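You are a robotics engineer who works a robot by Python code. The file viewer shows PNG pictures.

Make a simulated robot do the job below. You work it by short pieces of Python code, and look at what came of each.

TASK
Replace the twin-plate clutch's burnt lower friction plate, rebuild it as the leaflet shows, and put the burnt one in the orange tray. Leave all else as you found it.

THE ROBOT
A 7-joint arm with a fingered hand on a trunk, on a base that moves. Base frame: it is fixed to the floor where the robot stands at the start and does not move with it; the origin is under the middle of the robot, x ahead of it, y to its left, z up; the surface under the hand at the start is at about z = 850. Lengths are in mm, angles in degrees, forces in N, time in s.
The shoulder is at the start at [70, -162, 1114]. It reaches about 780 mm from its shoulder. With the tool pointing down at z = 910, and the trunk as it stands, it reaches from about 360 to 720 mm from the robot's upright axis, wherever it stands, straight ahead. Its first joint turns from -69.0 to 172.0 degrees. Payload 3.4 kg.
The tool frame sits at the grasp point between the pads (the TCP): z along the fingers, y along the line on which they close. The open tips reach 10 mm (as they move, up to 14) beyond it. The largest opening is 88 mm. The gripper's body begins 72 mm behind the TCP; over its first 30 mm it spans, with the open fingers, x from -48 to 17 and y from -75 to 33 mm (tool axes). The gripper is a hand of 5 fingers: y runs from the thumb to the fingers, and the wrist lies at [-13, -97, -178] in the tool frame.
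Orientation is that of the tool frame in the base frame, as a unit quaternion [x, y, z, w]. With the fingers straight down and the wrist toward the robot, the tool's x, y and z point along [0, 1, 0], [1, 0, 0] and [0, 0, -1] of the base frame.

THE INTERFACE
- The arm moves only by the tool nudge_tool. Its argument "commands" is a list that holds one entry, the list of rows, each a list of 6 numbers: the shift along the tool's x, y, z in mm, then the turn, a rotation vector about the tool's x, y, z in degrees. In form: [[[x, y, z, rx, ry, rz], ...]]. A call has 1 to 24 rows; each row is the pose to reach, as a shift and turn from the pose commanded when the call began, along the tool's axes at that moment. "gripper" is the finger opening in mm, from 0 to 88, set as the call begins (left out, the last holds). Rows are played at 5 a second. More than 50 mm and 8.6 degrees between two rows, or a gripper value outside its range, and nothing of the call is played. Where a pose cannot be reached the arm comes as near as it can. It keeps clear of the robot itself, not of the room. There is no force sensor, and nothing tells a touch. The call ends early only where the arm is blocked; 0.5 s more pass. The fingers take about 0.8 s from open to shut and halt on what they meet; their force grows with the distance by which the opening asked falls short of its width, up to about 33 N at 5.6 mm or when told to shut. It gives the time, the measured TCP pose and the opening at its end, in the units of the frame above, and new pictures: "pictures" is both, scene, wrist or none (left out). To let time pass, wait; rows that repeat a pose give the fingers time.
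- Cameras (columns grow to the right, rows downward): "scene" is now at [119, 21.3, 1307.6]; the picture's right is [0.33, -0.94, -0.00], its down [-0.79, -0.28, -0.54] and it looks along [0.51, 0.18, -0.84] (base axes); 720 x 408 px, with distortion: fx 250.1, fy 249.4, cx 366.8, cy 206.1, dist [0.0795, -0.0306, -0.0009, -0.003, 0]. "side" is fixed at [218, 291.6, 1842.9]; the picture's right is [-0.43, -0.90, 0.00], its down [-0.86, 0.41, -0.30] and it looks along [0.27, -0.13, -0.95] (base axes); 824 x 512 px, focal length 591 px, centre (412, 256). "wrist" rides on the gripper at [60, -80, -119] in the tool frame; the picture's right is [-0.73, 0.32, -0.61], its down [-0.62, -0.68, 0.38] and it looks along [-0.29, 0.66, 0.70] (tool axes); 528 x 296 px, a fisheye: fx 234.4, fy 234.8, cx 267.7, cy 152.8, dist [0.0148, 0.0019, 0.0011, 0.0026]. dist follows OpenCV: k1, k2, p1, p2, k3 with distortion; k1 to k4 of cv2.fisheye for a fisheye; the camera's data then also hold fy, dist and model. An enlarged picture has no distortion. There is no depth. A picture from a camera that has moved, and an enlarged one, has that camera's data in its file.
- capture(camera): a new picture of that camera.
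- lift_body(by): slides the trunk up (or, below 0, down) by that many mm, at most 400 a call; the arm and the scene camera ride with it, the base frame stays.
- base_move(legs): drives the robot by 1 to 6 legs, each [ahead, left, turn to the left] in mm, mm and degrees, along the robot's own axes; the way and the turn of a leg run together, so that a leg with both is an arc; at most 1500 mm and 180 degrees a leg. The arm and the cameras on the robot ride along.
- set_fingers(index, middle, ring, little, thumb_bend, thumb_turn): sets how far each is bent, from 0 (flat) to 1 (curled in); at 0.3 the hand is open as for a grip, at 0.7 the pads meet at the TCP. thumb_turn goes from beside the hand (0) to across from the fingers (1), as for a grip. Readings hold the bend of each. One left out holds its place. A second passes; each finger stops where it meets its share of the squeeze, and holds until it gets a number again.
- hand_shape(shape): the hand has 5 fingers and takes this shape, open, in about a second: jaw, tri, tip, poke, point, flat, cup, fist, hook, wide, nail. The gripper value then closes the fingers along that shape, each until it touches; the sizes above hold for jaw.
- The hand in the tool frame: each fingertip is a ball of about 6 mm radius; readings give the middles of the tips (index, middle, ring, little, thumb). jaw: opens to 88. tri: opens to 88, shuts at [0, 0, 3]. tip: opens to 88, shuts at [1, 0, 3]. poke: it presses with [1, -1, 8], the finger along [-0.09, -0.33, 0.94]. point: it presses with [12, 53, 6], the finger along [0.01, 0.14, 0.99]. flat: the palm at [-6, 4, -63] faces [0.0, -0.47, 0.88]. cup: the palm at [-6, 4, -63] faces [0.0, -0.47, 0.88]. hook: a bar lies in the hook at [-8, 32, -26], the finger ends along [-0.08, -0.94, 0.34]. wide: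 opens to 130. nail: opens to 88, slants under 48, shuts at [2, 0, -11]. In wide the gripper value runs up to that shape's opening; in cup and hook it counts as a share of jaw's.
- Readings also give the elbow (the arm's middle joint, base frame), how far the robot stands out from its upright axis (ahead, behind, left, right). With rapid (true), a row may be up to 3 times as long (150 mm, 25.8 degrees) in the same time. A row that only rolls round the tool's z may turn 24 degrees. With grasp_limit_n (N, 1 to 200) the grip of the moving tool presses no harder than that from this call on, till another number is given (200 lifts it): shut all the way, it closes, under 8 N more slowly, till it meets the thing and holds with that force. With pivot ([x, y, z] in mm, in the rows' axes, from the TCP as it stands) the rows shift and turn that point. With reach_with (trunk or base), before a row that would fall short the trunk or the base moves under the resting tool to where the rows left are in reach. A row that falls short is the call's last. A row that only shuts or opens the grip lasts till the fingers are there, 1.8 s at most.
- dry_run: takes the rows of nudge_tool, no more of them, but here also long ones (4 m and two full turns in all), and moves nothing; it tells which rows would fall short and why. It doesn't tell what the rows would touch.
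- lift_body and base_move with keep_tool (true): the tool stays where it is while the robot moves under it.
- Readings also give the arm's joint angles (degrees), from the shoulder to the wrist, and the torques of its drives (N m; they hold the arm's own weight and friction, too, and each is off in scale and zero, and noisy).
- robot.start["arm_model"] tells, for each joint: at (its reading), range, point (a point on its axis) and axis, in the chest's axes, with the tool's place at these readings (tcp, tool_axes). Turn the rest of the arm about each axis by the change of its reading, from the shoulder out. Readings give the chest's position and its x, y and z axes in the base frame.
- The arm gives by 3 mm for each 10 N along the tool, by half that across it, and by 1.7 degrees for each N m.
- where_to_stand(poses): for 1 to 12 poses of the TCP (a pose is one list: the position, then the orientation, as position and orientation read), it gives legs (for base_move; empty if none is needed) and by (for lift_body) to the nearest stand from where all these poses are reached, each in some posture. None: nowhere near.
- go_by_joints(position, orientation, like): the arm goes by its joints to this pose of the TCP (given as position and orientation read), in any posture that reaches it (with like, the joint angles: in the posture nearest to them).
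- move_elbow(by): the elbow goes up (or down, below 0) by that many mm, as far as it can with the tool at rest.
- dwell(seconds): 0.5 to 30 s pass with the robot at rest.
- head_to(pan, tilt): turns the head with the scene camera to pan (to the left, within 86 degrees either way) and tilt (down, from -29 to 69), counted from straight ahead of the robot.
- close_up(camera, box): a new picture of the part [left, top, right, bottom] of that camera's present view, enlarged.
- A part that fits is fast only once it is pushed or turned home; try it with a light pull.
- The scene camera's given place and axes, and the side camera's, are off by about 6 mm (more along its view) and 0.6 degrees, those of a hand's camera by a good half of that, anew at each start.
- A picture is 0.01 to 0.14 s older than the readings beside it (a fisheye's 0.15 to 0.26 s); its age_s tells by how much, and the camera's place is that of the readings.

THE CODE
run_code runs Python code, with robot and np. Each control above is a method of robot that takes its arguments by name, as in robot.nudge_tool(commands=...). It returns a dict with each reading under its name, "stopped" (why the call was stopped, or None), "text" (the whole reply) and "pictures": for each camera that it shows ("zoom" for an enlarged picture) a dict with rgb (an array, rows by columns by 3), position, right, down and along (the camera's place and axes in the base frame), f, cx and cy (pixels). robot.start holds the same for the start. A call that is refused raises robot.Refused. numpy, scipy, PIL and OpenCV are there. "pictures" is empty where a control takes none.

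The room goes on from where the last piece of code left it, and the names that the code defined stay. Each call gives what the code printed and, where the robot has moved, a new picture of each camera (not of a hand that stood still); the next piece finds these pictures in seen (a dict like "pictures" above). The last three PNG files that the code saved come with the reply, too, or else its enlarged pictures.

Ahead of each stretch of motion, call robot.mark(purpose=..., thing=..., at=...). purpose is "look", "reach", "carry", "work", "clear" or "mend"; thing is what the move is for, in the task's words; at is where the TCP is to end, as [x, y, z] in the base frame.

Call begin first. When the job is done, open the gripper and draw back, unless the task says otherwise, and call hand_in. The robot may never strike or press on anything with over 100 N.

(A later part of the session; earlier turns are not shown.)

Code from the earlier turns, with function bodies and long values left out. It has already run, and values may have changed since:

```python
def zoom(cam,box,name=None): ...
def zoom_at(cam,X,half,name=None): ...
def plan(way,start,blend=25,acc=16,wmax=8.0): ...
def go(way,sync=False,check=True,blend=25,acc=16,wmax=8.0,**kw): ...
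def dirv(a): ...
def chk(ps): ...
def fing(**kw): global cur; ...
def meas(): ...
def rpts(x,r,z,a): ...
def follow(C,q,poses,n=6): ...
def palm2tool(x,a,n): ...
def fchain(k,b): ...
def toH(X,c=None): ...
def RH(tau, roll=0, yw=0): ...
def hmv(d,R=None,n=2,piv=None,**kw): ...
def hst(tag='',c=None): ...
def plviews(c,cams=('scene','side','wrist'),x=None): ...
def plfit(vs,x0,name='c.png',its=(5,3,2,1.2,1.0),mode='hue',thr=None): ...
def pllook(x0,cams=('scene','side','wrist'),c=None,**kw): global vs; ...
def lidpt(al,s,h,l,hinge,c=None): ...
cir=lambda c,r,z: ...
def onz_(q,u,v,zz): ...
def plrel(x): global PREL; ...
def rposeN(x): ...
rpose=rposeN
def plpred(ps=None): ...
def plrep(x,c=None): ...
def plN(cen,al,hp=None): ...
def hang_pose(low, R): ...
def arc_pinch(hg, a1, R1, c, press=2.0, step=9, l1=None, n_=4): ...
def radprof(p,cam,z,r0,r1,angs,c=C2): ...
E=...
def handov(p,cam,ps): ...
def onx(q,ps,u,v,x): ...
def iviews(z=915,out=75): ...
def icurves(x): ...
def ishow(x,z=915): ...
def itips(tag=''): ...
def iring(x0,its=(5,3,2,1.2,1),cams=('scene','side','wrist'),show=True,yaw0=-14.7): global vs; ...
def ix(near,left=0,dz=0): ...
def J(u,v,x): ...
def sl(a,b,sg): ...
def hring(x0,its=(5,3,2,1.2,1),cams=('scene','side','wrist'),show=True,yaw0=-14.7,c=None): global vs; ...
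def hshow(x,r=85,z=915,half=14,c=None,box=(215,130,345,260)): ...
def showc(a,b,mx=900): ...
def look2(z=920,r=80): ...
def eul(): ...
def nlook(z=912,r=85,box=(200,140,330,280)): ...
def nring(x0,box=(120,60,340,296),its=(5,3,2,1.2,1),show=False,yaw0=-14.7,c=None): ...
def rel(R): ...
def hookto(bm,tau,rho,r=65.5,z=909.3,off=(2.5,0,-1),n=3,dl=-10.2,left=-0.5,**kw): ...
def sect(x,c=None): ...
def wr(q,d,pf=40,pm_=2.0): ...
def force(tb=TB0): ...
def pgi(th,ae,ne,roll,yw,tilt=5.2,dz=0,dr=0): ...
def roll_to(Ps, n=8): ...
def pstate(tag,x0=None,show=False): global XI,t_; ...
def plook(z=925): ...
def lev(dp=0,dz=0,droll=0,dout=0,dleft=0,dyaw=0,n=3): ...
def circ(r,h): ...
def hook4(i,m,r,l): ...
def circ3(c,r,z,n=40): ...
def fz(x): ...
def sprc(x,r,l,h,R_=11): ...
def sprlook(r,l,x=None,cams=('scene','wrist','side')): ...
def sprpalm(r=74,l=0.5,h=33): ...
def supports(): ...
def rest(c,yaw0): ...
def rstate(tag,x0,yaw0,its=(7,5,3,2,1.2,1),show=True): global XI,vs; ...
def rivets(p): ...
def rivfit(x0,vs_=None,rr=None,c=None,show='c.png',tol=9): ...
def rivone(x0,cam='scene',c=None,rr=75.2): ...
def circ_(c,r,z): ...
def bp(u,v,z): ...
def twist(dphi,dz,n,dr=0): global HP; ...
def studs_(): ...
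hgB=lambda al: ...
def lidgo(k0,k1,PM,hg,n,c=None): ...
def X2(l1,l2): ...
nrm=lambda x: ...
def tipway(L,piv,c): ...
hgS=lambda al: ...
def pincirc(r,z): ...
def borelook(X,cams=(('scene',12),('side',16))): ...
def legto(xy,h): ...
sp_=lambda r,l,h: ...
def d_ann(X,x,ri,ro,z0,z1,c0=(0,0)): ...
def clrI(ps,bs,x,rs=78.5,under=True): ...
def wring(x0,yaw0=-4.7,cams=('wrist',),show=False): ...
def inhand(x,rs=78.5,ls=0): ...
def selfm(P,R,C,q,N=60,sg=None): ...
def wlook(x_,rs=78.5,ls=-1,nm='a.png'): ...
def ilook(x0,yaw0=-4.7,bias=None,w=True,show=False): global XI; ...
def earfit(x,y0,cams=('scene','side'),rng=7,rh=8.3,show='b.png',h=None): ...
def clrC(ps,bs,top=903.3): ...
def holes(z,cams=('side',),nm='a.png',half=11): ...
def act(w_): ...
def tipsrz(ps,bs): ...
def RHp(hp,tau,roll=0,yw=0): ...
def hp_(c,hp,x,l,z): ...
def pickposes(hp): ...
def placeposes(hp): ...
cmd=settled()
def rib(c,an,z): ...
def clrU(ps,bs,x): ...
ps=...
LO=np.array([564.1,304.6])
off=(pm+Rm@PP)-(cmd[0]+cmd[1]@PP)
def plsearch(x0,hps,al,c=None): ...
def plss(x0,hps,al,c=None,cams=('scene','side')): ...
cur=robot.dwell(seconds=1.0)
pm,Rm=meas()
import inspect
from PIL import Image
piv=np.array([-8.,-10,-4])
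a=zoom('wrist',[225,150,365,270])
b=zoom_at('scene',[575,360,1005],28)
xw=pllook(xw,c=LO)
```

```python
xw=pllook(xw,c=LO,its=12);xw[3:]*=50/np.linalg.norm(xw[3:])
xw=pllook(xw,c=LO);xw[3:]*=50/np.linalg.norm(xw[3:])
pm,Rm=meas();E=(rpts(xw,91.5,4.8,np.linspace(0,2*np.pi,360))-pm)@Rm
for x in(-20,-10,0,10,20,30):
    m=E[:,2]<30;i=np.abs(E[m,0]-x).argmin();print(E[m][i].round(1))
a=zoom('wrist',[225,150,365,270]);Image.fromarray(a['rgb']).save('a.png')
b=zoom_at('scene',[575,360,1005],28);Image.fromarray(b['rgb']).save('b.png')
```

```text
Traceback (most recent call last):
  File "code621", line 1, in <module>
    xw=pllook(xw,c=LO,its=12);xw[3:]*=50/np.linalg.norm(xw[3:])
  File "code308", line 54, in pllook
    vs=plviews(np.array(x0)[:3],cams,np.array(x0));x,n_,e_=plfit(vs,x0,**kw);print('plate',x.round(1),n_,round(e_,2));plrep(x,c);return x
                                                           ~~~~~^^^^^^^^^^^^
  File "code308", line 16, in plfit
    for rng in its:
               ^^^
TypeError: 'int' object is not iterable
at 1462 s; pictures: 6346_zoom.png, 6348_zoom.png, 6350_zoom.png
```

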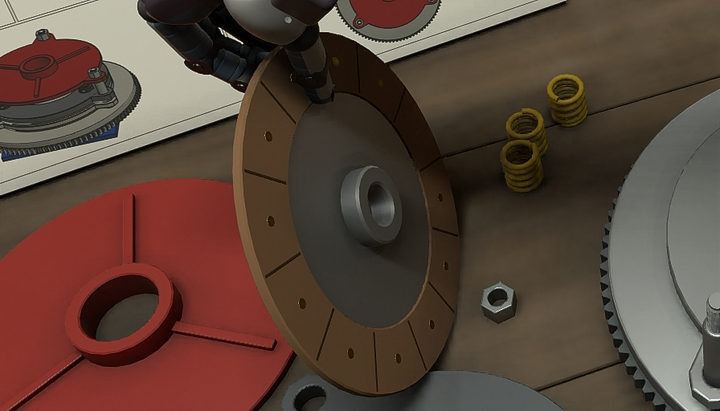

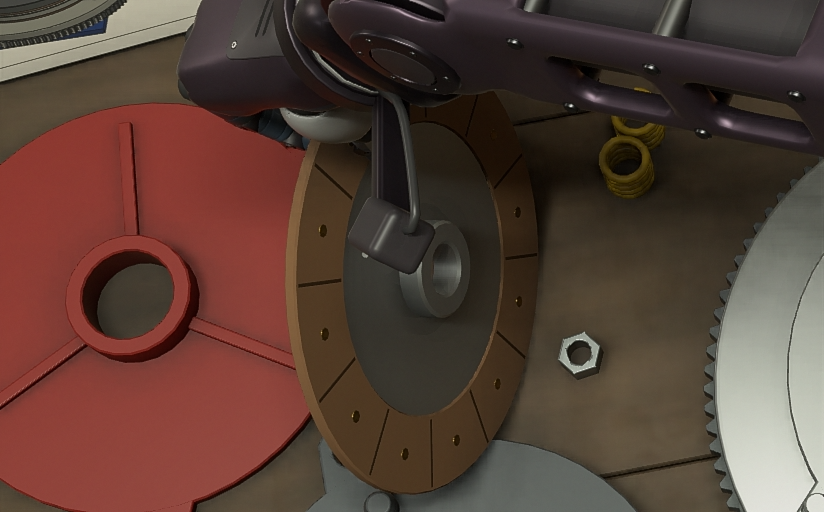

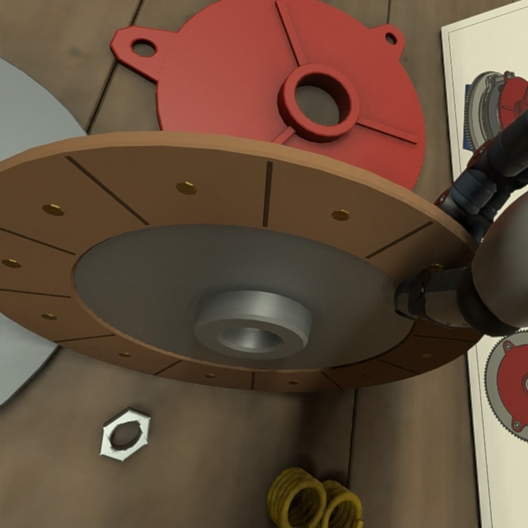

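```python
def nx(x):
    x=np.array(x);x[3:]*=50/np.linalg.norm(x[3:]);return x
xw=nx(pllook(plN(xw[:3],71,72),c=LO));xw=nx(pllook(xw,c=LO))
def rimtool():
    pm,Rm=meas();E=(rpts(xw,91.5,4.8,np.linspace(0,2*np.pi,360))-pm)@Rm;m=E[:,2]<30
    print('rim',[E[m][np.abs(E[m,0]-x).argmin()].round(0).tolist() for x in(-20,-10,0,10,20,30)])
rimtool()
a=zoom('wrist',[225,150,365,270]);Image.fromarray(a['rgb']).save('a.png')
b=zoom_at('scene',[575,360,1005],28);Image.fromarray(b['rgb']).save('b.png')
```

```text
plate [   531.7    353.6    939.7 -38587.9 -79763.8  30137.1] 503 0.21
 centre [ 51.1  28.9 939.7] tilt 71.2 dir 64.2 hi [  76.5   14.2 1026.2] lo [ 25.5  43.3 853.3]
 tips (r, h) [[74.4, -3.0], [79.8, -2.9], [86.6, -0.8], [62.6, 8.3]] in tool [ 28.9 -34.   57.1] [-0.23 -0.94 -0.25]
plate [   531.7    353.6    939.6 -35871.  -74076.   28030.5] 506 0.2
 centre [ 51.1  28.9 939.6] tilt 71.2 dir 64.2 hi [  76.6   14.2 1026. ] lo [ 25.5  43.3 853.1]
 tips (r, h) [[74.5, -2.9], [79.9, -2.8], [86.7, -0.7], [62.7, 8.3]] in tool [ 28.9 -34.   57.2] [-0.23 -0.94 -0.25]
rim [[-20.0, -8.0, -15.0], [-9.0, -9.0, -22.0], [-1.0, -10.0, -26.0], [10.0, -12.0, -30.0], [21.0, -14.0, -32.0], [30.0, -16.0, -33.0]]
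at 1462 s; pictures: a.png, b.png
```

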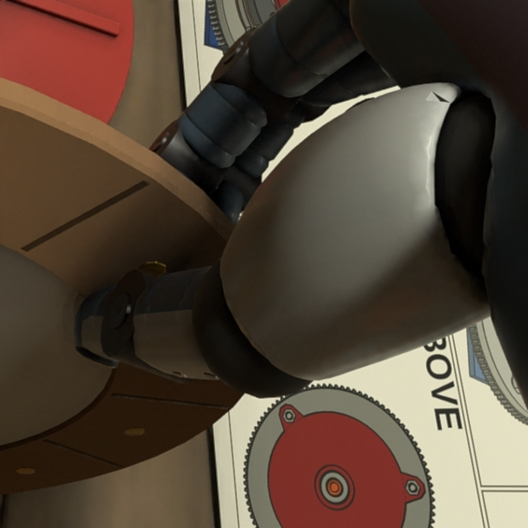

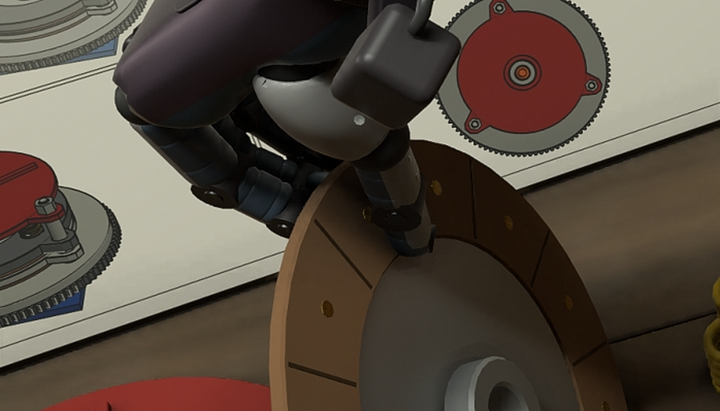

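```python
best=None
vs=plviews(xw[:3],('scene','side','wrist'),xw)
for hp in(60,66,72,78,84):
    for al in(64,70,76):
        x,n_,e_=plfit(vs,plN(xw[:3],al,hp),name=None,its=(7,5,3,2,1.2,1.0));x=nx(x)
        if best is None or n_>best[1]: best=(x,n_,e_)
print(best);xw=nx(pllook(best[0],c=LO));rimtool()
```

```text
(array([532.08, 356.07, 939.76, -25.13, -39.77,  16.95]), 795, 0.14838984016856016)
plate [    532.      356.1     939.8 -108320.1 -171495.9   73055.8] 793 0.16
 centre [ 53.6  28.4 939.8] tilt 70.2 dir 57.7 hi [  78.4    9.9 1025.7] lo [ 28.5  46.6 853.9]
 tips (r, h) [[73.9, -2.8], [79.4, -4.0], [86.4, -3.4], [62.7, 7.8]] in tool [ 30.2 -31.9  56.8] [-0.13 -0.96 -0.26]
rim [[-20.0, -10.0, -16.0], [-11.0, -10.0, -22.0], [-0.0, -10.0, -27.0], [10.0, -10.0, -30.0], [20.0, -11.0, -32.0], [29.0, -12.0, -33.0]]
at 1462 s; pictures: none, as the robot has not moved
```

```python
hmv([-5.6,4.1,5],n=4)
hst('up',LO)
fing(index=.735,middle=.735,ring=.715)
xw=nx(pllook(plpred() if 0 else xw,c=LO,its=(7,5,3,2,1.2,1.0)));rimtool();hst('',LO)
```

```text
up t 1463.6 err [-1.3  0.8  3.2] bend [0.77, 0.76, 0.75, 0.0, 0.68, 1.0] tq [14.88, -1.17, 6.3, -2.02, 0.07, 0.67]
   tips [[52.1, -8.0, 1005.9], [44.0, -18.1, 1004.8], [36.2, -29.0, 1004.9], [37.8, -3.1, 995.8]] tool [[4.3, -5.7, -7.3], [-8.6, -4.4, -6.3], [-21.9, -2.4, -6.6], [-2.2, -18.6, 3.8]]
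1465.0 bend [0.74, 0.73, 0.72, 0.0, 0.66, 1.0] tips [[2.9, -2.4, -1.6], [-8.6, 0.0, -0.8], [-22.7, 2.4, -1.9], [-1.0, -20.6, 4.6]] None
plate [  540.6   356.4   938.6 -6496.4 -7819.6  3912.9] 158 0.24
 centre [ 53.3  19.8 938.6] tilt 68.9 dir 50.3 hi [  76.7   -3.1 1023.8] lo [ 29.5  42.5 853.4]
 tips (r, h) [[68.9, 1.8], [73.4, -0.6], [82.3, -2.5], [59.9, 17.4]] in tool [ 25.  -20.   61.3] [-0.01 -0.96 -0.29]
rim [[-19.0, -1.0, -17.0], [-11.0, 0.0, -21.0], [-0.0, 1.0, -24.0], [9.0, 2.0, -26.0], [20.0, 2.0, -27.0], [30.0, 2.0, -27.0]]
 t 1465.0 err [-1.   0.4  3.4] bend [0.74, 0.73, 0.72, 0.0, 0.66, 1.0] tq [14.28, -0.61, 5.76, -1.47, 0.1, 0.38]
   tips [[53.5, -11.4, 1000.1], [47.2, -21.2, 999.1], [39.1, -33.1, 1000.0], [37.5, -1.2, 995.2]] tool [[2.9, -2.4, -1.6], [-8.6, 0.0, -0.8], [-22.7, 2.4, -1.9], [-1.0, -20.6, 4.6]]
at 1465 s; pictures: scene, wrist, side
```

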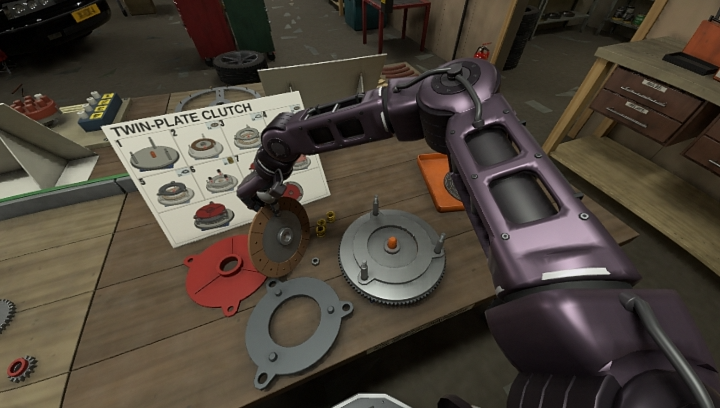

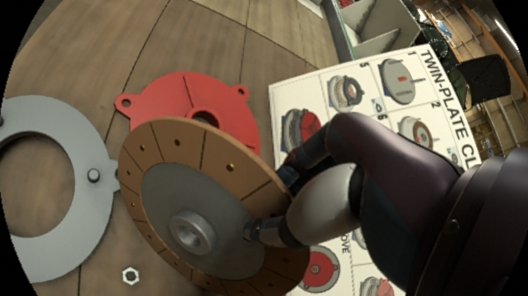

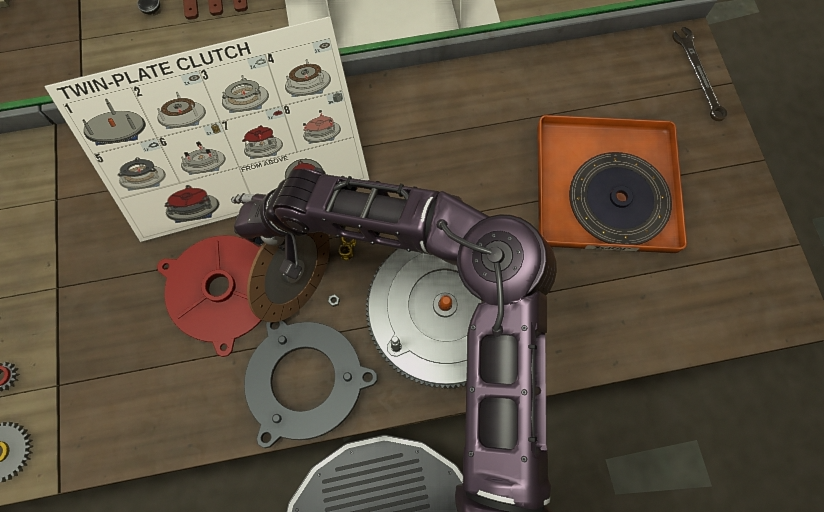

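```python
def plbest(c0,hps,als,cams=('scene','side','wrist')):
    best=None;v_=plviews(np.array(c0),cams,plN(np.array(c0),als[0],hps[len(hps)//2]))
    for hp in hps:
        for al in als:
            x,n_,e_=plfit(v_,plN(np.array(c0),al,hp),name=None,its=(10,7,5,3,2,1.2,1.0));x=nx(x)
            if best is None or n_>best[1]: best=(x,n_,e_)
    print(best[1:]);return best[0]
xw=plbest([545,352,938],(10,18,26,34,42),(64,70));xw=nx(pllook(xw,c=LO));rimtool()
```

```text
(1054, 0.21900727776545076)
plate [   547.9    352.5    939.7 -10259.8  -7003.7   3858. ] 1045 0.21
 centre [ 48.9  12.8 939.7] tilt 72.7 dir 34.3 hi [  62.9  -10.4 1026.9] lo [ 35.2  36.2 852.5]
 tips (r, h) [[65.1, -4.2], [67.8, -9.6], [74.9, -15.2], [57.4, 10.4]] in tool [ 16.8 -18.3  60.1] [ 0.25 -0.94 -0.23]
rim [[-21.0, -13.0, -23.0], [-10.0, -9.0, -27.0], [-0.0, -6.0, -29.0], [11.0, -3.0, -30.0], [20.0, -0.0, -30.0], [31.0, 2.0, -28.0]]
at 1465 s; pictures: none, as the robot has not moved
```

```python
t_=hst('',LO);d=t_[0]-np.array([35.2,36.2,852.5]);d/=np.linalg.norm(d)
hmv(6*d,RH(4,0,-53),n=4,piv=np.array(cur['fingertips'][0]))
hst('up',LO)
fing(thumb_bend=.95,thumb_turn=1.0)
hst('pinch',LO)
xw=plbest(xw[:3],(28,36,44,52),(68,73));xw=nx(pllook(xw,c=LO));rimtool()
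```

```text
t 1465.0 err [-1.   0.4  3.4] bend [0.74, 0.73, 0.72, 0.0, 0.66, 1.0] tq [14.28, -0.61, 5.76, -1.47, 0.1, 0.38]
   tips [[53.5, -11.4, 1000.1], [47.2, -21.2, 999.1], [39.1, -33.1, 1000.0], [37.5, -1.2, 995.2]] tool [[2.9, -2.4, -1.6], [-8.6, 0.0, -0.8], [-22.7, 2.4, -1.9], [-1.0, -20.6, 4.6]]
up t 1466.5 err [-1.5  0.6  2.4] bend [0.73, 0.73, 0.72, 0.0, 0.66, 1.0] tq [13.25, 0.45, 5.42, -1.66, 0.04, 0.28]
   tips [[56.2, -17.9, 1005.4], [46.3, -22.7, 1003.8], [36.3, -32.3, 1004.8], [40.3, -2.2, 1000.9]] tool [[1.9, 2.9, -2.5], [-8.9, 0.9, -0.8], [-22.7, 2.4, -1.9], [-1.3, -18.9, 3.4]]
1468.0 bend [0.72, 0.74, 0.71, 0.0, 0.89, 0.93] tips [[1.8, 3.8, -1.3], [-9.6, -1.1, -2.4], [-22.2, 4.3, -1.9], [10.2, 27.5, -24.8]] None
pinch t 1468.0 err [-1.7  0.4  2.2] bend [0.72, 0.74, 0.71, 0.0, 0.89, 0.93] tq [13.93, -1.07, 5.39, -1.1, 0.12, 0.45]
   tips [[56.3, -18.8, 1003.9], [44.4, -21.8, 1005.3], [37.5, -33.7, 1004.4], [78.3, -33.8, 1025.7]] tool [[1.8, 3.8, -1.3], [-9.6, -1.1, -2.4], [-22.2, 4.3, -1.9], [10.2, 27.5, -24.8]]
(260, 0.22717412130800058)
plate [555.7 352.2 896.3  -3.6  -2.1   6.4] 243 0.22
 centre [ 48.1   5.1 896.3] tilt 33.1 dir 30.5 hi [ 82.2 -63.4 946.2] lo [ 13.5  73.3 846.5]
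 tips (r, h) [[79.8, 76.6], [79.8, 79.2], [88.4, 74.3], [111.6, 82.2]] in tool [  9.5 -12.8 107.8] [ 0.1  -0.59 -0.8 ]
Traceback (most recent call last):
  File "code626", line 6, in <module>
    xw=plbest(xw[:3],(28,36,44,52),(68,73));xw=nx(pllook(xw,c=LO));rimtool()
                                                                   ~~~~~~~^^
  File "code622", line 7, in rimtool
    print('rim',[E[m][np.abs(E[m,0]-x).argmin()].round(0).tolist() for x in(-20,-10,0,10,20,30)])
                      ~~~~~~~~~~~~~~~~~~~~~~~^^
ValueError: attempt to get argmin of an empty sequence
at 1469 s; pictures: scene, wrist, side
```

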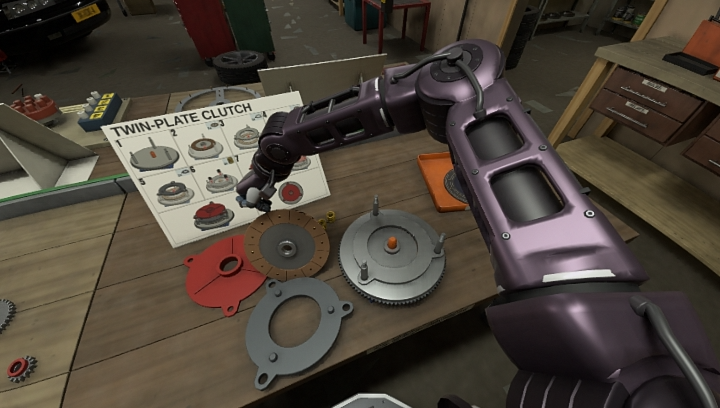

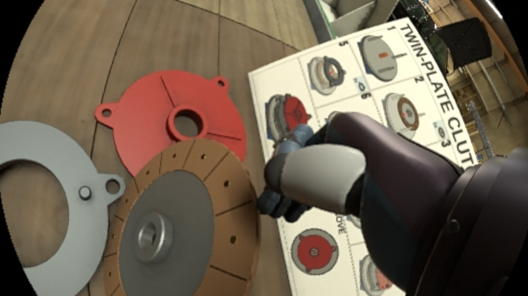

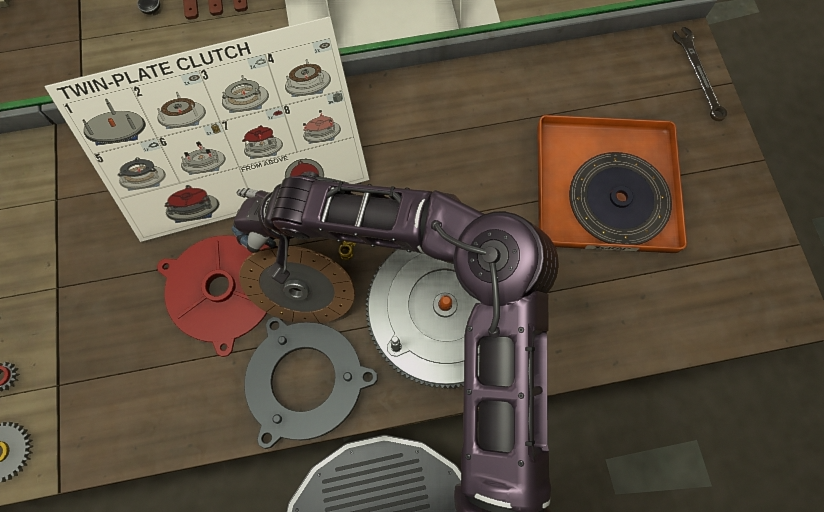

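```python
fing(thumb_bend=0.0,thumb_turn=1.0)
cur=robot.dwell(seconds=1.5)
a=zoom_at('scene',[545,355,870],75);b=zoom_at('side',[545,355,870],90)
Image.fromarray(a['rgb']).save('a.png');Image.fromarray(b['rgb']).save('b.png')
```

```text
1469.8 bend [0.79, 0.73, 0.71, 0.0, 0.14, 0.66] tips [[5.4, -10.3, -10.2], [-8.9, 0.8, -0.7], [-22.5, 3.7, -0.5], [40.3, -60.9, -12.0]] None
at 1471 s; pictures: scene, wrist, side, a.png, b.png
```

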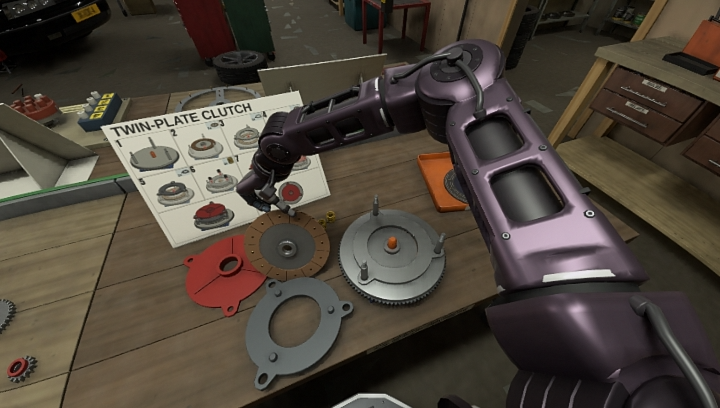

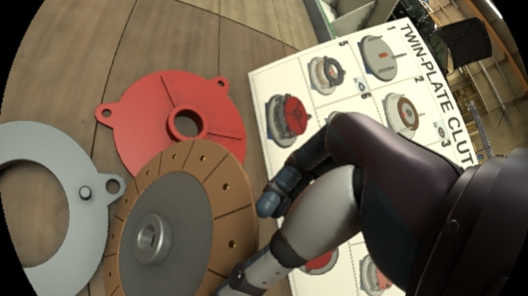

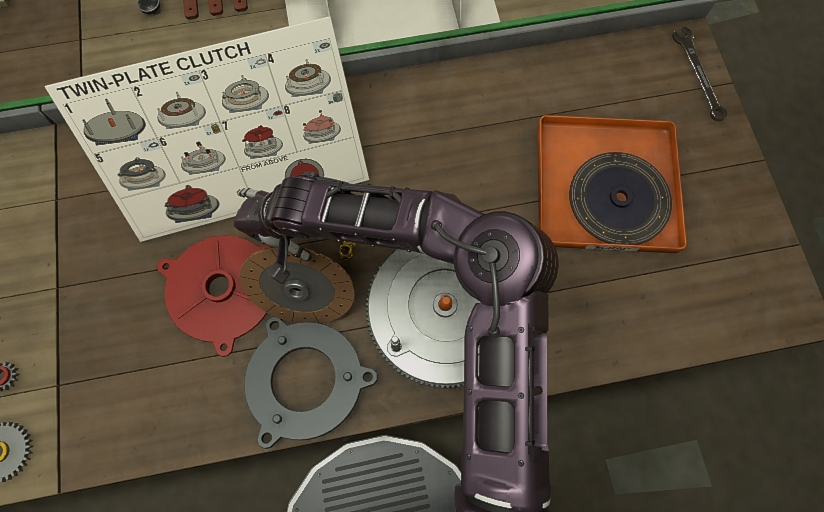

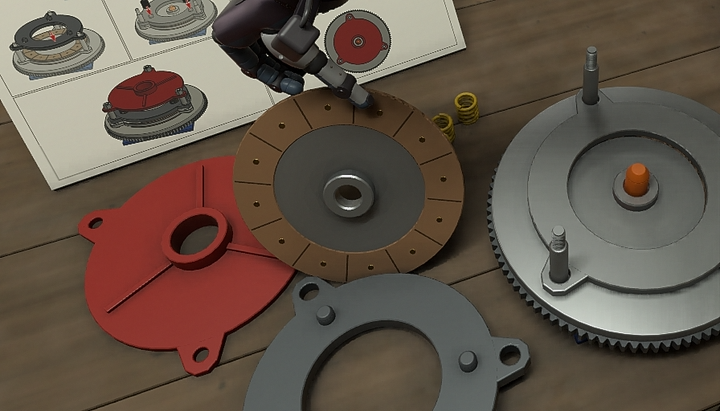

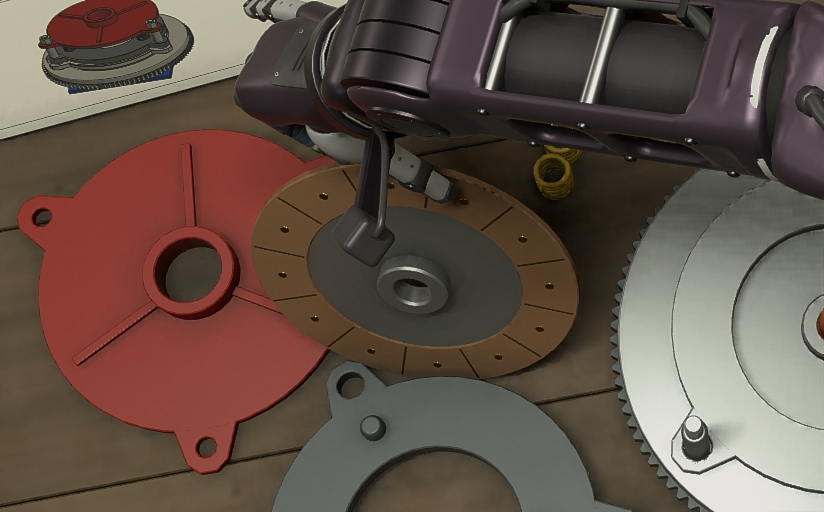

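```python
xw=plbest([545,340,895],(0,15,30,45),(25,35,45));xw=nx(pllook(xw,c=LO))
E=rpts(xw,91.3,0,np.linspace(0,2*np.pi,24,endpoint=False));print(E.round(0))
```

```text
(904, 0.16413570002023545)
plate [ 517.1  352.3  936.5 -158.9   95.7   88.7] 884 0.16
 centre [ 50.9  43.5 936.5] tilt 64.4 dir -31.1 hi [  28.3   11.3 1018.8] lo [ 73.8  75.6 854.1]
 tips (r, h) [[91.9, -3.0], [91.9, -22.5], [96.6, -35.2], [83.4, 9.2]] in tool [ 35.  -44.4  69.9] [ 0.86 -0.3  -0.41]
[[ 570.  375. 1007.]
 [ 574.  395.  994.]
 [ 575.  411.  976.]
 [ 571.  423.  956.]
 [ 564.  431.  935.]
 [ 553.  433.  914.]
 [ 540.  430.  894.]
 [ 525.  421.  877.]
 [ 510.  408.  864.]
 [ 496.  391.  857.]
 [ 483.  371.  854.]
 [ 472.  350.  857.]
 [ 464.  329.  866.]
 [ 460.  310.  879.]
 [ 460.  294.  897.]
 [ 463.  281.  917.]
 [ 471.  274.  938.]
 [ 481.  272.  959.]
 [ 494.  275.  979.]
 [ 509.  283.  996.]
 [ 524.  297. 1009.]
 [ 539.  314. 1016.]
 [ 552.  333. 1019.]
 [ 563.  354. 1016.]]
at 1471 s; pictures: none, as the robot has not moved
```

```python
hst('',LO);print(cur['fingertips'])
a=zoom('wrist',[195,150,335,290]);Image.fromarray(a['rgb']).save('a.png')
b=zoom_at('scene',[565,350,1005],34);Image.fromarray(b['rgb']).save('b.png')
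c_=zoom_at('scene',[483,371,855],30);Image.fromarray(c_['rgb']).save('c.png')
pm,Rm=meas();cc,Rr=rpose(xw)
for k,b in zip('imr',cur['bend'][:3]):
    Pk=np.array([palm2tool(*p) for p in fchain(k,b)]);L=(pm+Pk@Rm.T-cc)@Rr;print(k,Pk.round(0).tolist(),[(round(float(np.hypot(*l[:2])),1),round(float(l[2]),1)) for l in L])
```

```text
t 1471.3 err [-1.8  0.4  2.5] bend [0.79, 0.73, 0.71, 0.0, 0.07, 0.94] tq [13.26, -1.17, 5.16, -1.31, 0.24, 0.33]
   tips [[51.0, -5.9, 1014.0], [46.0, -22.8, 1003.7], [36.9, -33.3, 1003.3], [15.8, 36.4, 1012.3]] tool [[5.4, -10.3, -10.2], [-8.9, 0.8, -0.7], [-22.5, 3.7, -0.5], [2.8, -65.0, -4.8]]
[[5.4, -10.3, -10.2], [-8.9, 0.8, -0.7], [-22.5, 3.7, -0.5], [-44.4, 63.6, -31.0], [2.8, -65.0, -4.8]]
i [[11.0, 25.0, -63.0], [8.0, 24.0, -24.0], [6.0, 6.0, -12.0], [4.0, -8.0, -11.0]] [(151.4, 12.6), (119.0, -5.2), (100.1, -6.9), (93.9, -4.7)]
m [[-7.0, 29.0, -62.0], [-7.0, 30.0, -23.0], [-7.0, 15.0, -7.0], [-6.0, 2.0, -2.0]] [(156.2, -4.4), (124.3, -20.4), (103.4, -22.3), (93.2, -20.4)]
r [[-25.0, 24.0, -64.0], [-23.0, 26.0, -25.0], [-21.0, 12.0, -8.0], [-20.0, -1.0, -3.0]] [(160.6, -17.6), (127.3, -32.2), (106.4, -33.1), (96.1, -30.6)]
at 1471 s; pictures: a.png, b.png, c.png
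```

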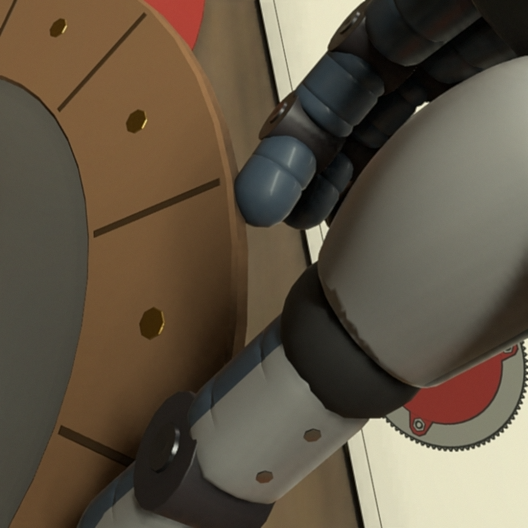

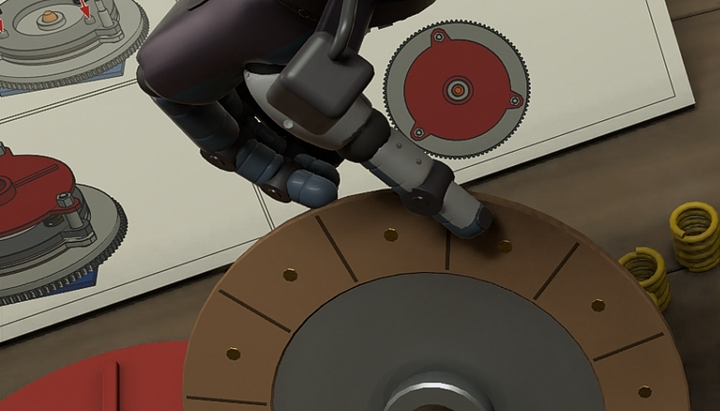

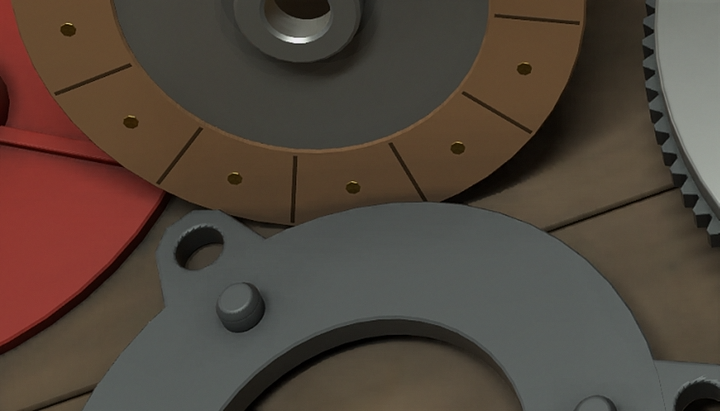

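```python
HP=-31.1;LOW=np.array([483.,371.]);LO=LOW+91.5*dirv(HP)[:2];plrep(xw,LO);t_=hst('',LO)
it=np.array(cur['fingertips'][0]);P_=cmd[0]+cmd[1]@it
cc,Rr=rpose(xw);hh=Rr[:,2];rr=P_-cc;rr-=hh*(rr@hh);rr/=np.linalg.norm(rr)
print(hh.round(2),rr.round(2))
W=[(P_-4*rr+1.5*hh-cmd[1]@it,cmd[1],3,2)]
for yw,dr,dh in((50,6,2.5),(25,8,3),(0,10,3)):
    R=RH(4,0,yw);W.append((P_-dr*rr+dh*hh-R@it,R,10,3))
ps=plan(W,cmd,acc=3,wmax=4.5);print(len(ps),chk(ps))
off=meas()[0]-cmd[0]
for p,R in ps[::3]+[ps[-1]]:
    L=(p+off+np.array(cur['fingertips'])@R.T-cc)@Rr;print([(round(float(np.hypot(*l[:2])),1),round(float(l[2]),1)) for l in L[[0,1,2,4]]],toH(p+off+np.array(cur['fingertips'])@R.T,LO)[:3,1].round(0))
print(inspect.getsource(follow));print(cur['joint angles'])
```

```text
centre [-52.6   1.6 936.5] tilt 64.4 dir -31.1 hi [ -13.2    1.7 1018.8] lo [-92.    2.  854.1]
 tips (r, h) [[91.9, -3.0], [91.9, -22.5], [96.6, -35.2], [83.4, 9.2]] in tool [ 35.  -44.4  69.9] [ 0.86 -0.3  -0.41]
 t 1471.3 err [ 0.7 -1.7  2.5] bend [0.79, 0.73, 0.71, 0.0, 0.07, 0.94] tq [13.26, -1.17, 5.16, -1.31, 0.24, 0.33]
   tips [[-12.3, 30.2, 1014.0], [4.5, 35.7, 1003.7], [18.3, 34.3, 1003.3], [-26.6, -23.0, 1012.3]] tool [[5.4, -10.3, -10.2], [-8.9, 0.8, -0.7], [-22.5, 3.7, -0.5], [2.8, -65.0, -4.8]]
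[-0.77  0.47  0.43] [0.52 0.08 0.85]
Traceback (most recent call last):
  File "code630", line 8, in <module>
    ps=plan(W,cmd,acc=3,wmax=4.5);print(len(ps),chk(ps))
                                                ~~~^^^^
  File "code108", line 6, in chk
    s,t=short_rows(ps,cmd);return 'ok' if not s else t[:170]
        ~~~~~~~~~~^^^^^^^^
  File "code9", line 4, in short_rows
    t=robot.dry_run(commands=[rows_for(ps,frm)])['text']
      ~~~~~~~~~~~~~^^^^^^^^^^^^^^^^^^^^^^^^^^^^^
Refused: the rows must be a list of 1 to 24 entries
at 1471 s; pictures: none, as the robot has not moved
```

```python
print(len(ps),chk(ps[::2]+[ps[-1]]))
off=meas()[0]-cmd[0]
for p,R in ps[::3]+[ps[-1]]:
    L=(p+off+np.array(cur['fingertips'])@R.T-cc)@Rr;print([(round(float(np.hypot(*l[:2])),1),round(float(l[2]),1)) for l in L[[0,1,2,4]]],toH(p+off+np.array(cur['fingertips'])@R.T,LO)[:3,1].round(0))
print(cur['joint angles'])
```

```text
31 ok
[(89.1, -1.9), (89.1, -21.5), (93.8, -34.1), (81.2, 10.4)] [29. 35. 33.]
[(87.8, -1.5), (87.7, -21.2), (92.3, -33.8), (79.5, 12.3)] [29. 34. 32.]
[(87.3, -1.1), (86.8, -21.1), (91.0, -33.5), (76.9, 16.3)] [29. 32. 29.]
[(86.6, -0.7), (85.5, -21.0), (89.2, -33.0), (73.0, 22.1)] [28. 30. 25.]
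[(85.8, -0.3), (83.8, -20.6), (86.9, -31.8), (67.8, 29.4)] [28. 27. 20.]
[(84.8, 0.1), (81.5, -19.7), (83.8, -29.4), (61.8, 37.3)] [28. 23. 14.]
[(83.8, 0.2), (79.1, -18.2), (80.6, -25.9), (57.3, 43.5)] [28. 19.  8.]
[(83.0, 0.3), (77.0, -16.5), (78.0, -22.4), (55.6, 46.9)] [27. 16.  4.]
[(82.4, 0.3), (75.4, -15.1), (76.0, -19.5), (55.9, 48.4)] [27. 14.  1.]
[(82.0, 0.2), (74.4, -14.2), (74.7, -17.5), (56.8, 48.9)] [27. 13. -0.]
[(81.9, 0.1), (73.9, -13.7), (74.1, -16.5), (57.4, 49.0)] [27. 13. -1.]
[(81.9, 0.1), (73.9, -13.7), (74.1, -16.5), (57.4, 49.0)] [27. 13. -1.]
[104.8, 19.8, -119.2, 87.8, 100.0, -34.5, 10.3]
at 1471 s; pictures: scene, wrist, side
```

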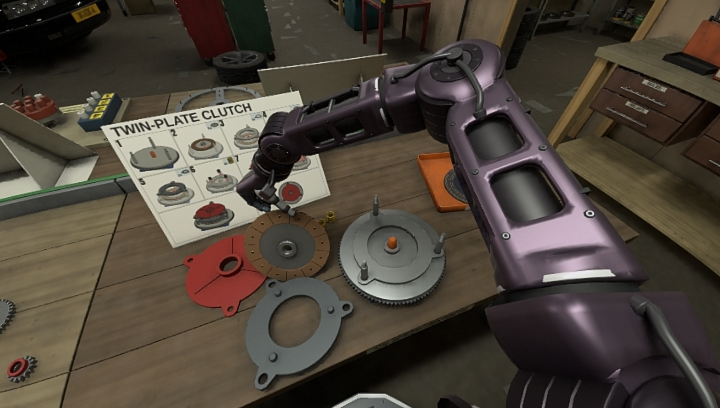

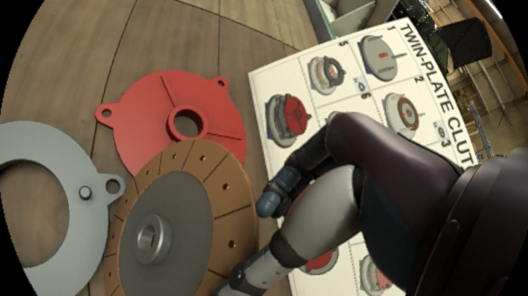

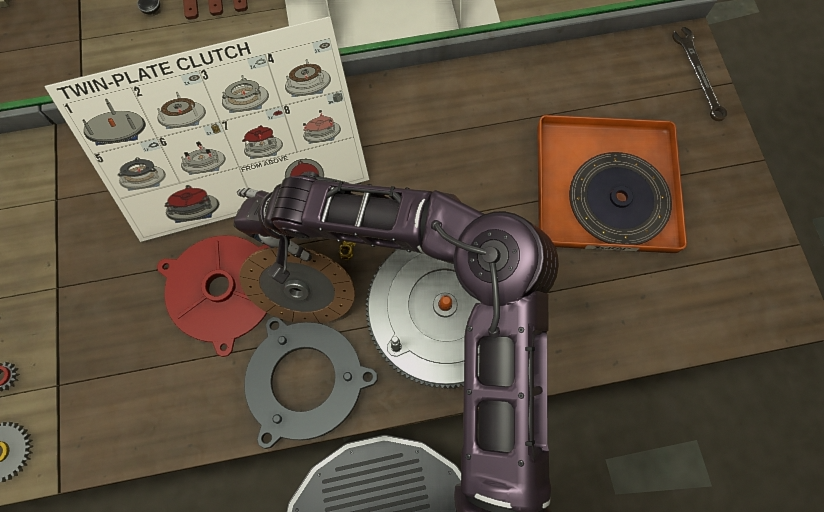

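```python
robot.mark(purpose='mend',thing='upper friction plate',at=[566,345,990])
R=RH(4,0,58)
go([(P_-4*rr+2*hh-cmd[1]@it,cmd[1],2.5,2),(P_-7*rr+4*hh-R@it,R,6,2)],acc=3,wmax=4)
xw=nx(pllook(xw,c=LO,its=(7,5,3,2,1.2,1.0)));t_=hst('',LO)
b=zoom_at('scene',[560,350,1005],34);Image.fromarray(b['rgb']).save('b.png')
```

```text
t 1474.6 tcp [571.05 356.8  998.57] yaw 26.9 tilt [-3.16 -1.66] err [ 0.16 -1.78  2.18] (end [-1.79 -0.99  2.61] ) gap 40.7 q [109.5, 18.0, -125.0, 94.2, 83.5, -33.4, 42.7] tq [13.34, -0.57, 5.42, -1.61, 0.1, 0.33, -0.03]
plate [ 513.9  352.1  938.  -118.2   56.9   59.5] 822 0.27
 centre [-55.3  -0.2 938. ] tilt 65.6 dir -25.7 hi [ -17.8    3.6 1021.2] lo [-92.9  -3.7 854.9]
 tips (r, h) [[83.8, -6.3], [82.7, -25.7], [85.9, -37.3], [72.5, 21.3]] in tool [ 21.  -48.4  64. ] [ 0.72 -0.58 -0.38]
 t 1474.6 err [ 0.  -1.6  2.4] bend [0.79, 0.73, 0.71, 0.0, 0.0, 1.0] tq [13.34, -0.57, 5.42, -1.61, 0.1, 0.33]
   tips [[-18.9, 28.0, 1008.4], [-1.8, 29.2, 999.4], [11.3, 24.4, 999.1], [-44.2, -22.5, 1009.4]] tool [[5.0, -9.8, -9.0], [-8.9, 0.8, -0.7], [-22.5, 3.7, -0.5], [-0.3, -66.0, -6.4]]
at 1475 s; pictures: scene, wrist, side, b.png
```

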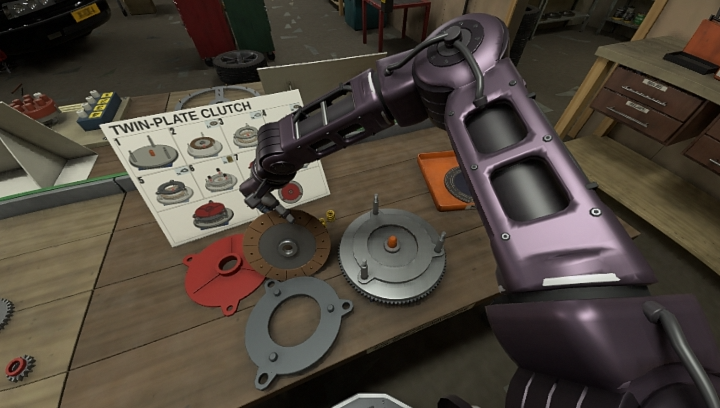

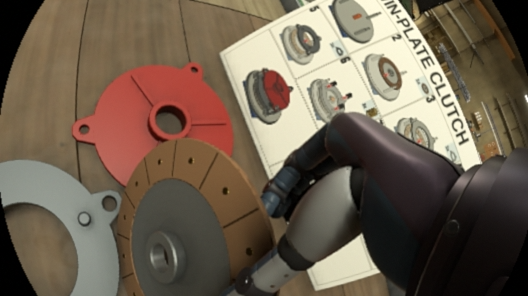

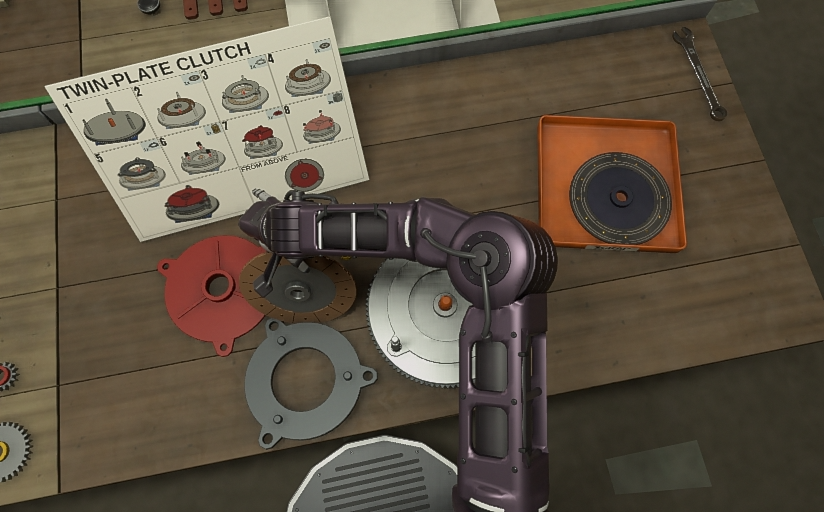

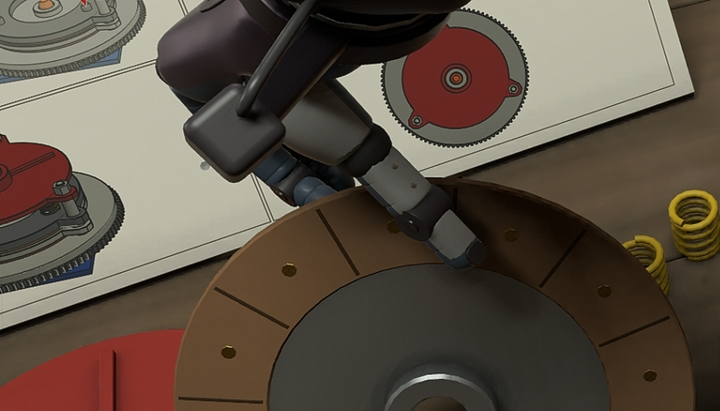

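```python
it=np.array(cur['fingertips'][0]);P_=cmd[0]+cmd[1]@it
cc,Rr=rpose(xw);hh=Rr[:,2];E=rpts(xw,91.3,0,np.linspace(0,2*np.pi,720));lo=E[E[:,2].argmin()]
rr=P_-lo;rr-=hh*(rr@hh);rr/=np.linalg.norm(rr);W=[]
for yw,dr,dh in((36,8,.5),(14,16,1),(-6,23,1.5)):
    R=RH(4,0,yw);W.append((P_-dr*rr+dh*hh-R@it,R,9,3))
ps=plan(W,cmd,acc=4,wmax=5);off=meas()[0]-cmd[0]
for p,R in ps[::4]+[ps[-1]]:
    L=(p+off+np.array(cur['fingertips'])@R.T-cc)@Rr;print([(round(float(np.hypot(*l[:2])),1),round(float(l[2]),1)) for l in L[[0,1,2,4]]])
go(W,acc=4,wmax=5)
xw=nx(pllook(xw,c=LO,its=(7,5,3,2,1.2,1.0)));t_=hst('',LO);rimtool()
```

```text
[(83.6, -6.3), (82.3, -25.6), (85.4, -37.1), (72.1, 22.2)]
[(80.7, -6.0), (78.6, -25.1), (81.2, -35.7), (65.7, 28.1)]
[(75.5, -5.7), (71.8, -23.6), (73.6, -32.0), (54.4, 37.2)]
[(68.6, -5.3), (62.6, -20.2), (63.6, -25.1), (44.2, 44.9)]
[(63.8, -4.9), (56.0, -16.9), (56.4, -18.9), (42.9, 47.0)]
[(61.5, -4.9), (52.8, -15.2), (52.9, -15.6), (44.4, 46.9)]
[(61.3, -4.8), (52.5, -15.0), (52.5, -15.3), (44.6, 46.9)]
t 1479.7 tcp [552.25 350.04 977.74] yaw -37.3 tilt [-3.24  2.5 ] err [-1.27 -0.86  1.43] (end [-1.93 -0.7   2.09] ) gap 41.2 q [106.9, 7.5, -122.4, 96.4, 71.7, -71.4, 117.8] tq [13.33, 0.65, 5.04, -1.18, -0.08, -0.21, -0.06]
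plate [   515.8    346.9    935.4 -10540.6    822.2   4888.2] 724 0.14
 centre [-51.   -3.7 935.4] tilt 65.2 dir -4.5 hi [ -16.7   13.4 1018.3] lo [-85.1 -21.2 852.5]
 tips (r, h) [[62.3, -6.0], [52.7, -10.6], [52.3, -6.3], [57.9, 40.1]] in tool [-24.5 -23.7  44.5] [-0.49 -0.79 -0.36]
 t 1479.7 err [-1.  -1.5  1.8] bend [0.79, 0.73, 0.71, 0.0, 0.0, 1.0] tq [13.33, 0.65, 5.04, -1.18, -0.08, -0.21]
   tips [[-30.2, 23.7, 987.7], [-21.8, 8.8, 978.7], [-20.4, -5.0, 978.3], [-86.7, 24.4, 989.2]] tool [[5.0, -9.8, -9.0], [-8.9, 0.8, -0.7], [-22.5, 3.7, -0.5], [-0.3, -66.0, -6.4]]
rim [[-20.0, 7.0, -42.0], [-9.0, 1.0, -42.0], [-0.0, -5.0, -42.0], [10.0, -13.0, -40.0], [20.0, -20.0, -36.0], [30.0, -30.0, -29.0]]
at 1480 s; pictures: scene, wrist, side
```

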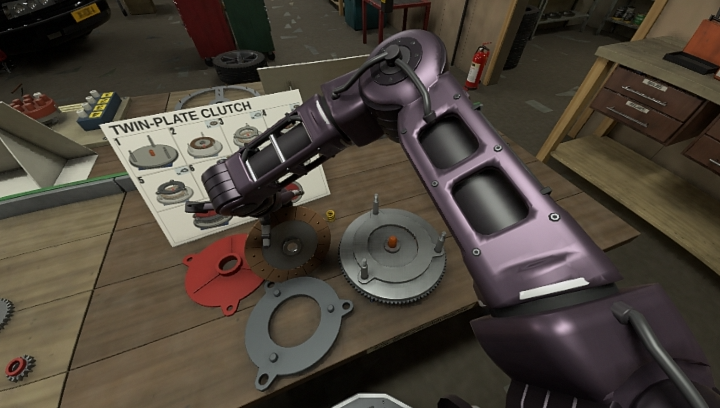

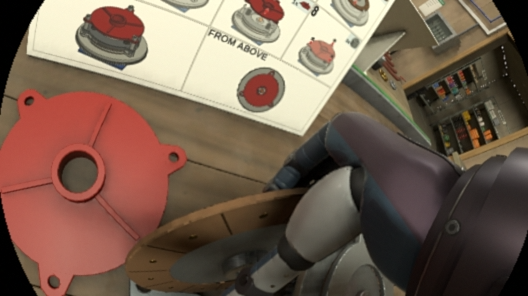

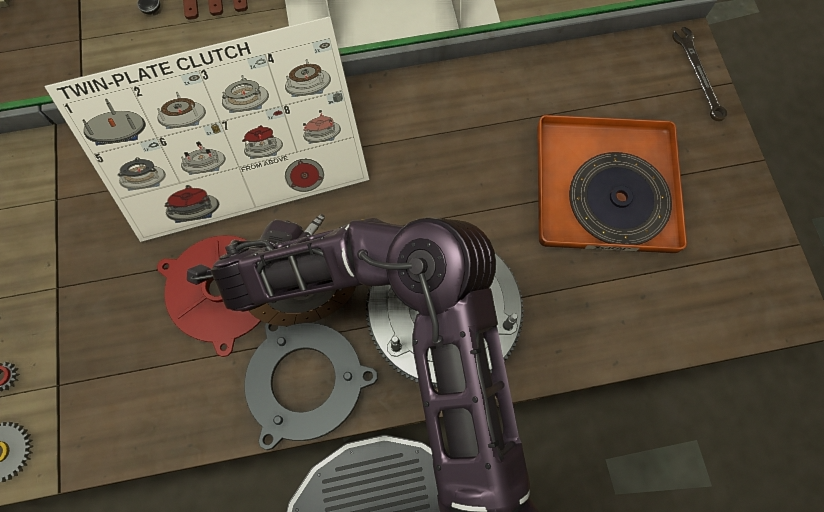

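```python
fing(index=.79,middle=.77,ring=.745)
xw=plbest(xw[:3],(-28,-20,-12,-4),(65,));xw=nx(pllook(xw,c=LO));rimtool();t_=hst('',LO)
```

```text
1481.2 bend [0.79, 0.77, 0.71, 0.0, 0.0, 1.0] tips [[4.5, -9.3, -10.0], [-7.8, -3.9, -8.2], [-20.6, 6.0, -1.5], [-0.3, -66.0, -6.4]] None
(731, 0.14784332215431842)
plate [514.4 345.7 935.7  -7.1   0.8   3.3] 729 0.15
 centre [-51.5  -5.4 935.7] tilt 65.5 dir -6.4 hi [ -17.1   10.2 1018.8] lo [-85.8 -21.4 852.6]
 tips (r, h) [[63.8, -7.0], [58.9, -6.2], [54.0, -10.7], [58.5, 39.8]] in tool [-26.4 -24.1  44.3] [-0.47 -0.81 -0.36]
rim [[-20.0, 5.0, -43.0], [-10.0, -1.0, -43.0], [-1.0, -7.0, -42.0], [10.0, -14.0, -39.0], [20.0, -22.0, -34.0], [30.0, -31.0, -28.0]]
 t 1481.2 err [-1.  -1.3  1.8] bend [0.79, 0.77, 0.71, 0.0, 0.0, 1.0] tq [13.34, -0.12, 4.75, -1.17, -0.1, -0.34]
   tips [[-29.7, 23.3, 988.8], [-25.8, 10.5, 986.6], [-17.8, -3.2, 979.2], [-86.7, 24.6, 989.2]] tool [[4.5, -9.3, -10.0], [-7.8, -3.9, -8.2], [-20.6, 6.0, -1.5], [-0.3, -66.0, -6.4]]
at 1481 s; pictures: scene, wrist, side
```

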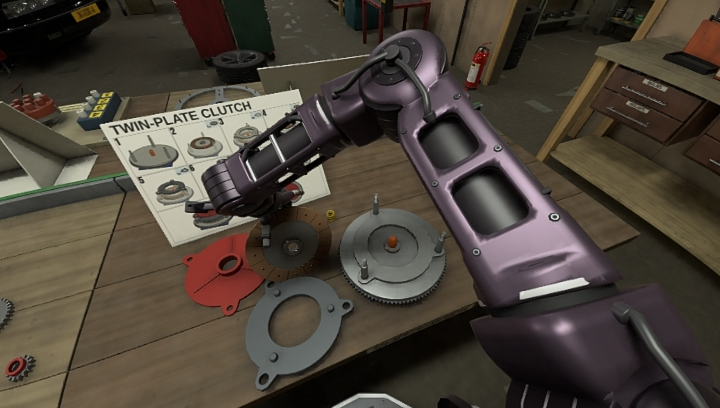

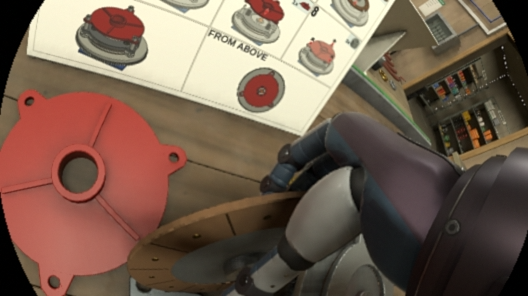

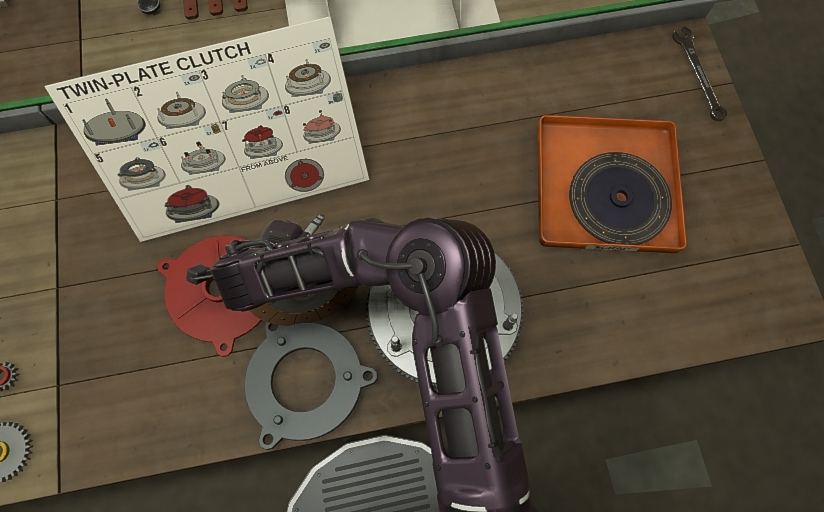

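```python
fing(ring=.75)
xw=plbest(xw[:3],(-28,-20,-12,-4),(65,));xw=nx(pllook(xw,c=LO));rimtool();t_=hst('',LO)
```

```text
1482.7 bend [0.79, 0.77, 0.72, 0.0, 0.0, 1.0] tips [[4.5, -9.3, -10.0], [-7.8, -3.9, -8.2], [-24.8, 2.7, -4.5], [-0.3, -66.0, -6.4]] None
(720, 0.15378271451058584)
plate [513.6 345.  936.1  -0.3   0.    0.1] 714 0.15
 centre [-51.9  -6.4 936.1] tilt 65.8 dir -7.5 hi [ -17.6    8.5 1019.4] lo [-86.  -21.7 852.8]
 tips (r, h) [[63.8, -7.9], [58.7, -7.4], [55.1, -6.4], [58.5, 39.5]] in tool [-27.4 -24.4  43.8] [-0.45 -0.82 -0.35]
rim [[-20.0, 3.0, -43.0], [-10.0, -2.0, -43.0], [1.0, -9.0, -42.0], [10.0, -15.0, -40.0], [20.0, -23.0, -34.0], [30.0, -31.0, -27.0]]
 t 1482.7 err [-0.9 -1.4  1.7] bend [0.79, 0.77, 0.72, 0.0, 0.0, 1.0] tq [13.4, 0.41, 4.86, -1.21, -0.11, -0.27]
   tips [[-29.6, 23.2, 988.7], [-25.7, 10.4, 986.5], [-21.3, -7.1, 982.3], [-86.6, 24.5, 989.1]] tool [[4.5, -9.3, -10.0], [-7.8, -3.9, -8.2], [-24.8, 2.7, -4.5], [-0.3, -66.0, -6.4]]
at 1483 s; pictures: scene, wrist, side
```

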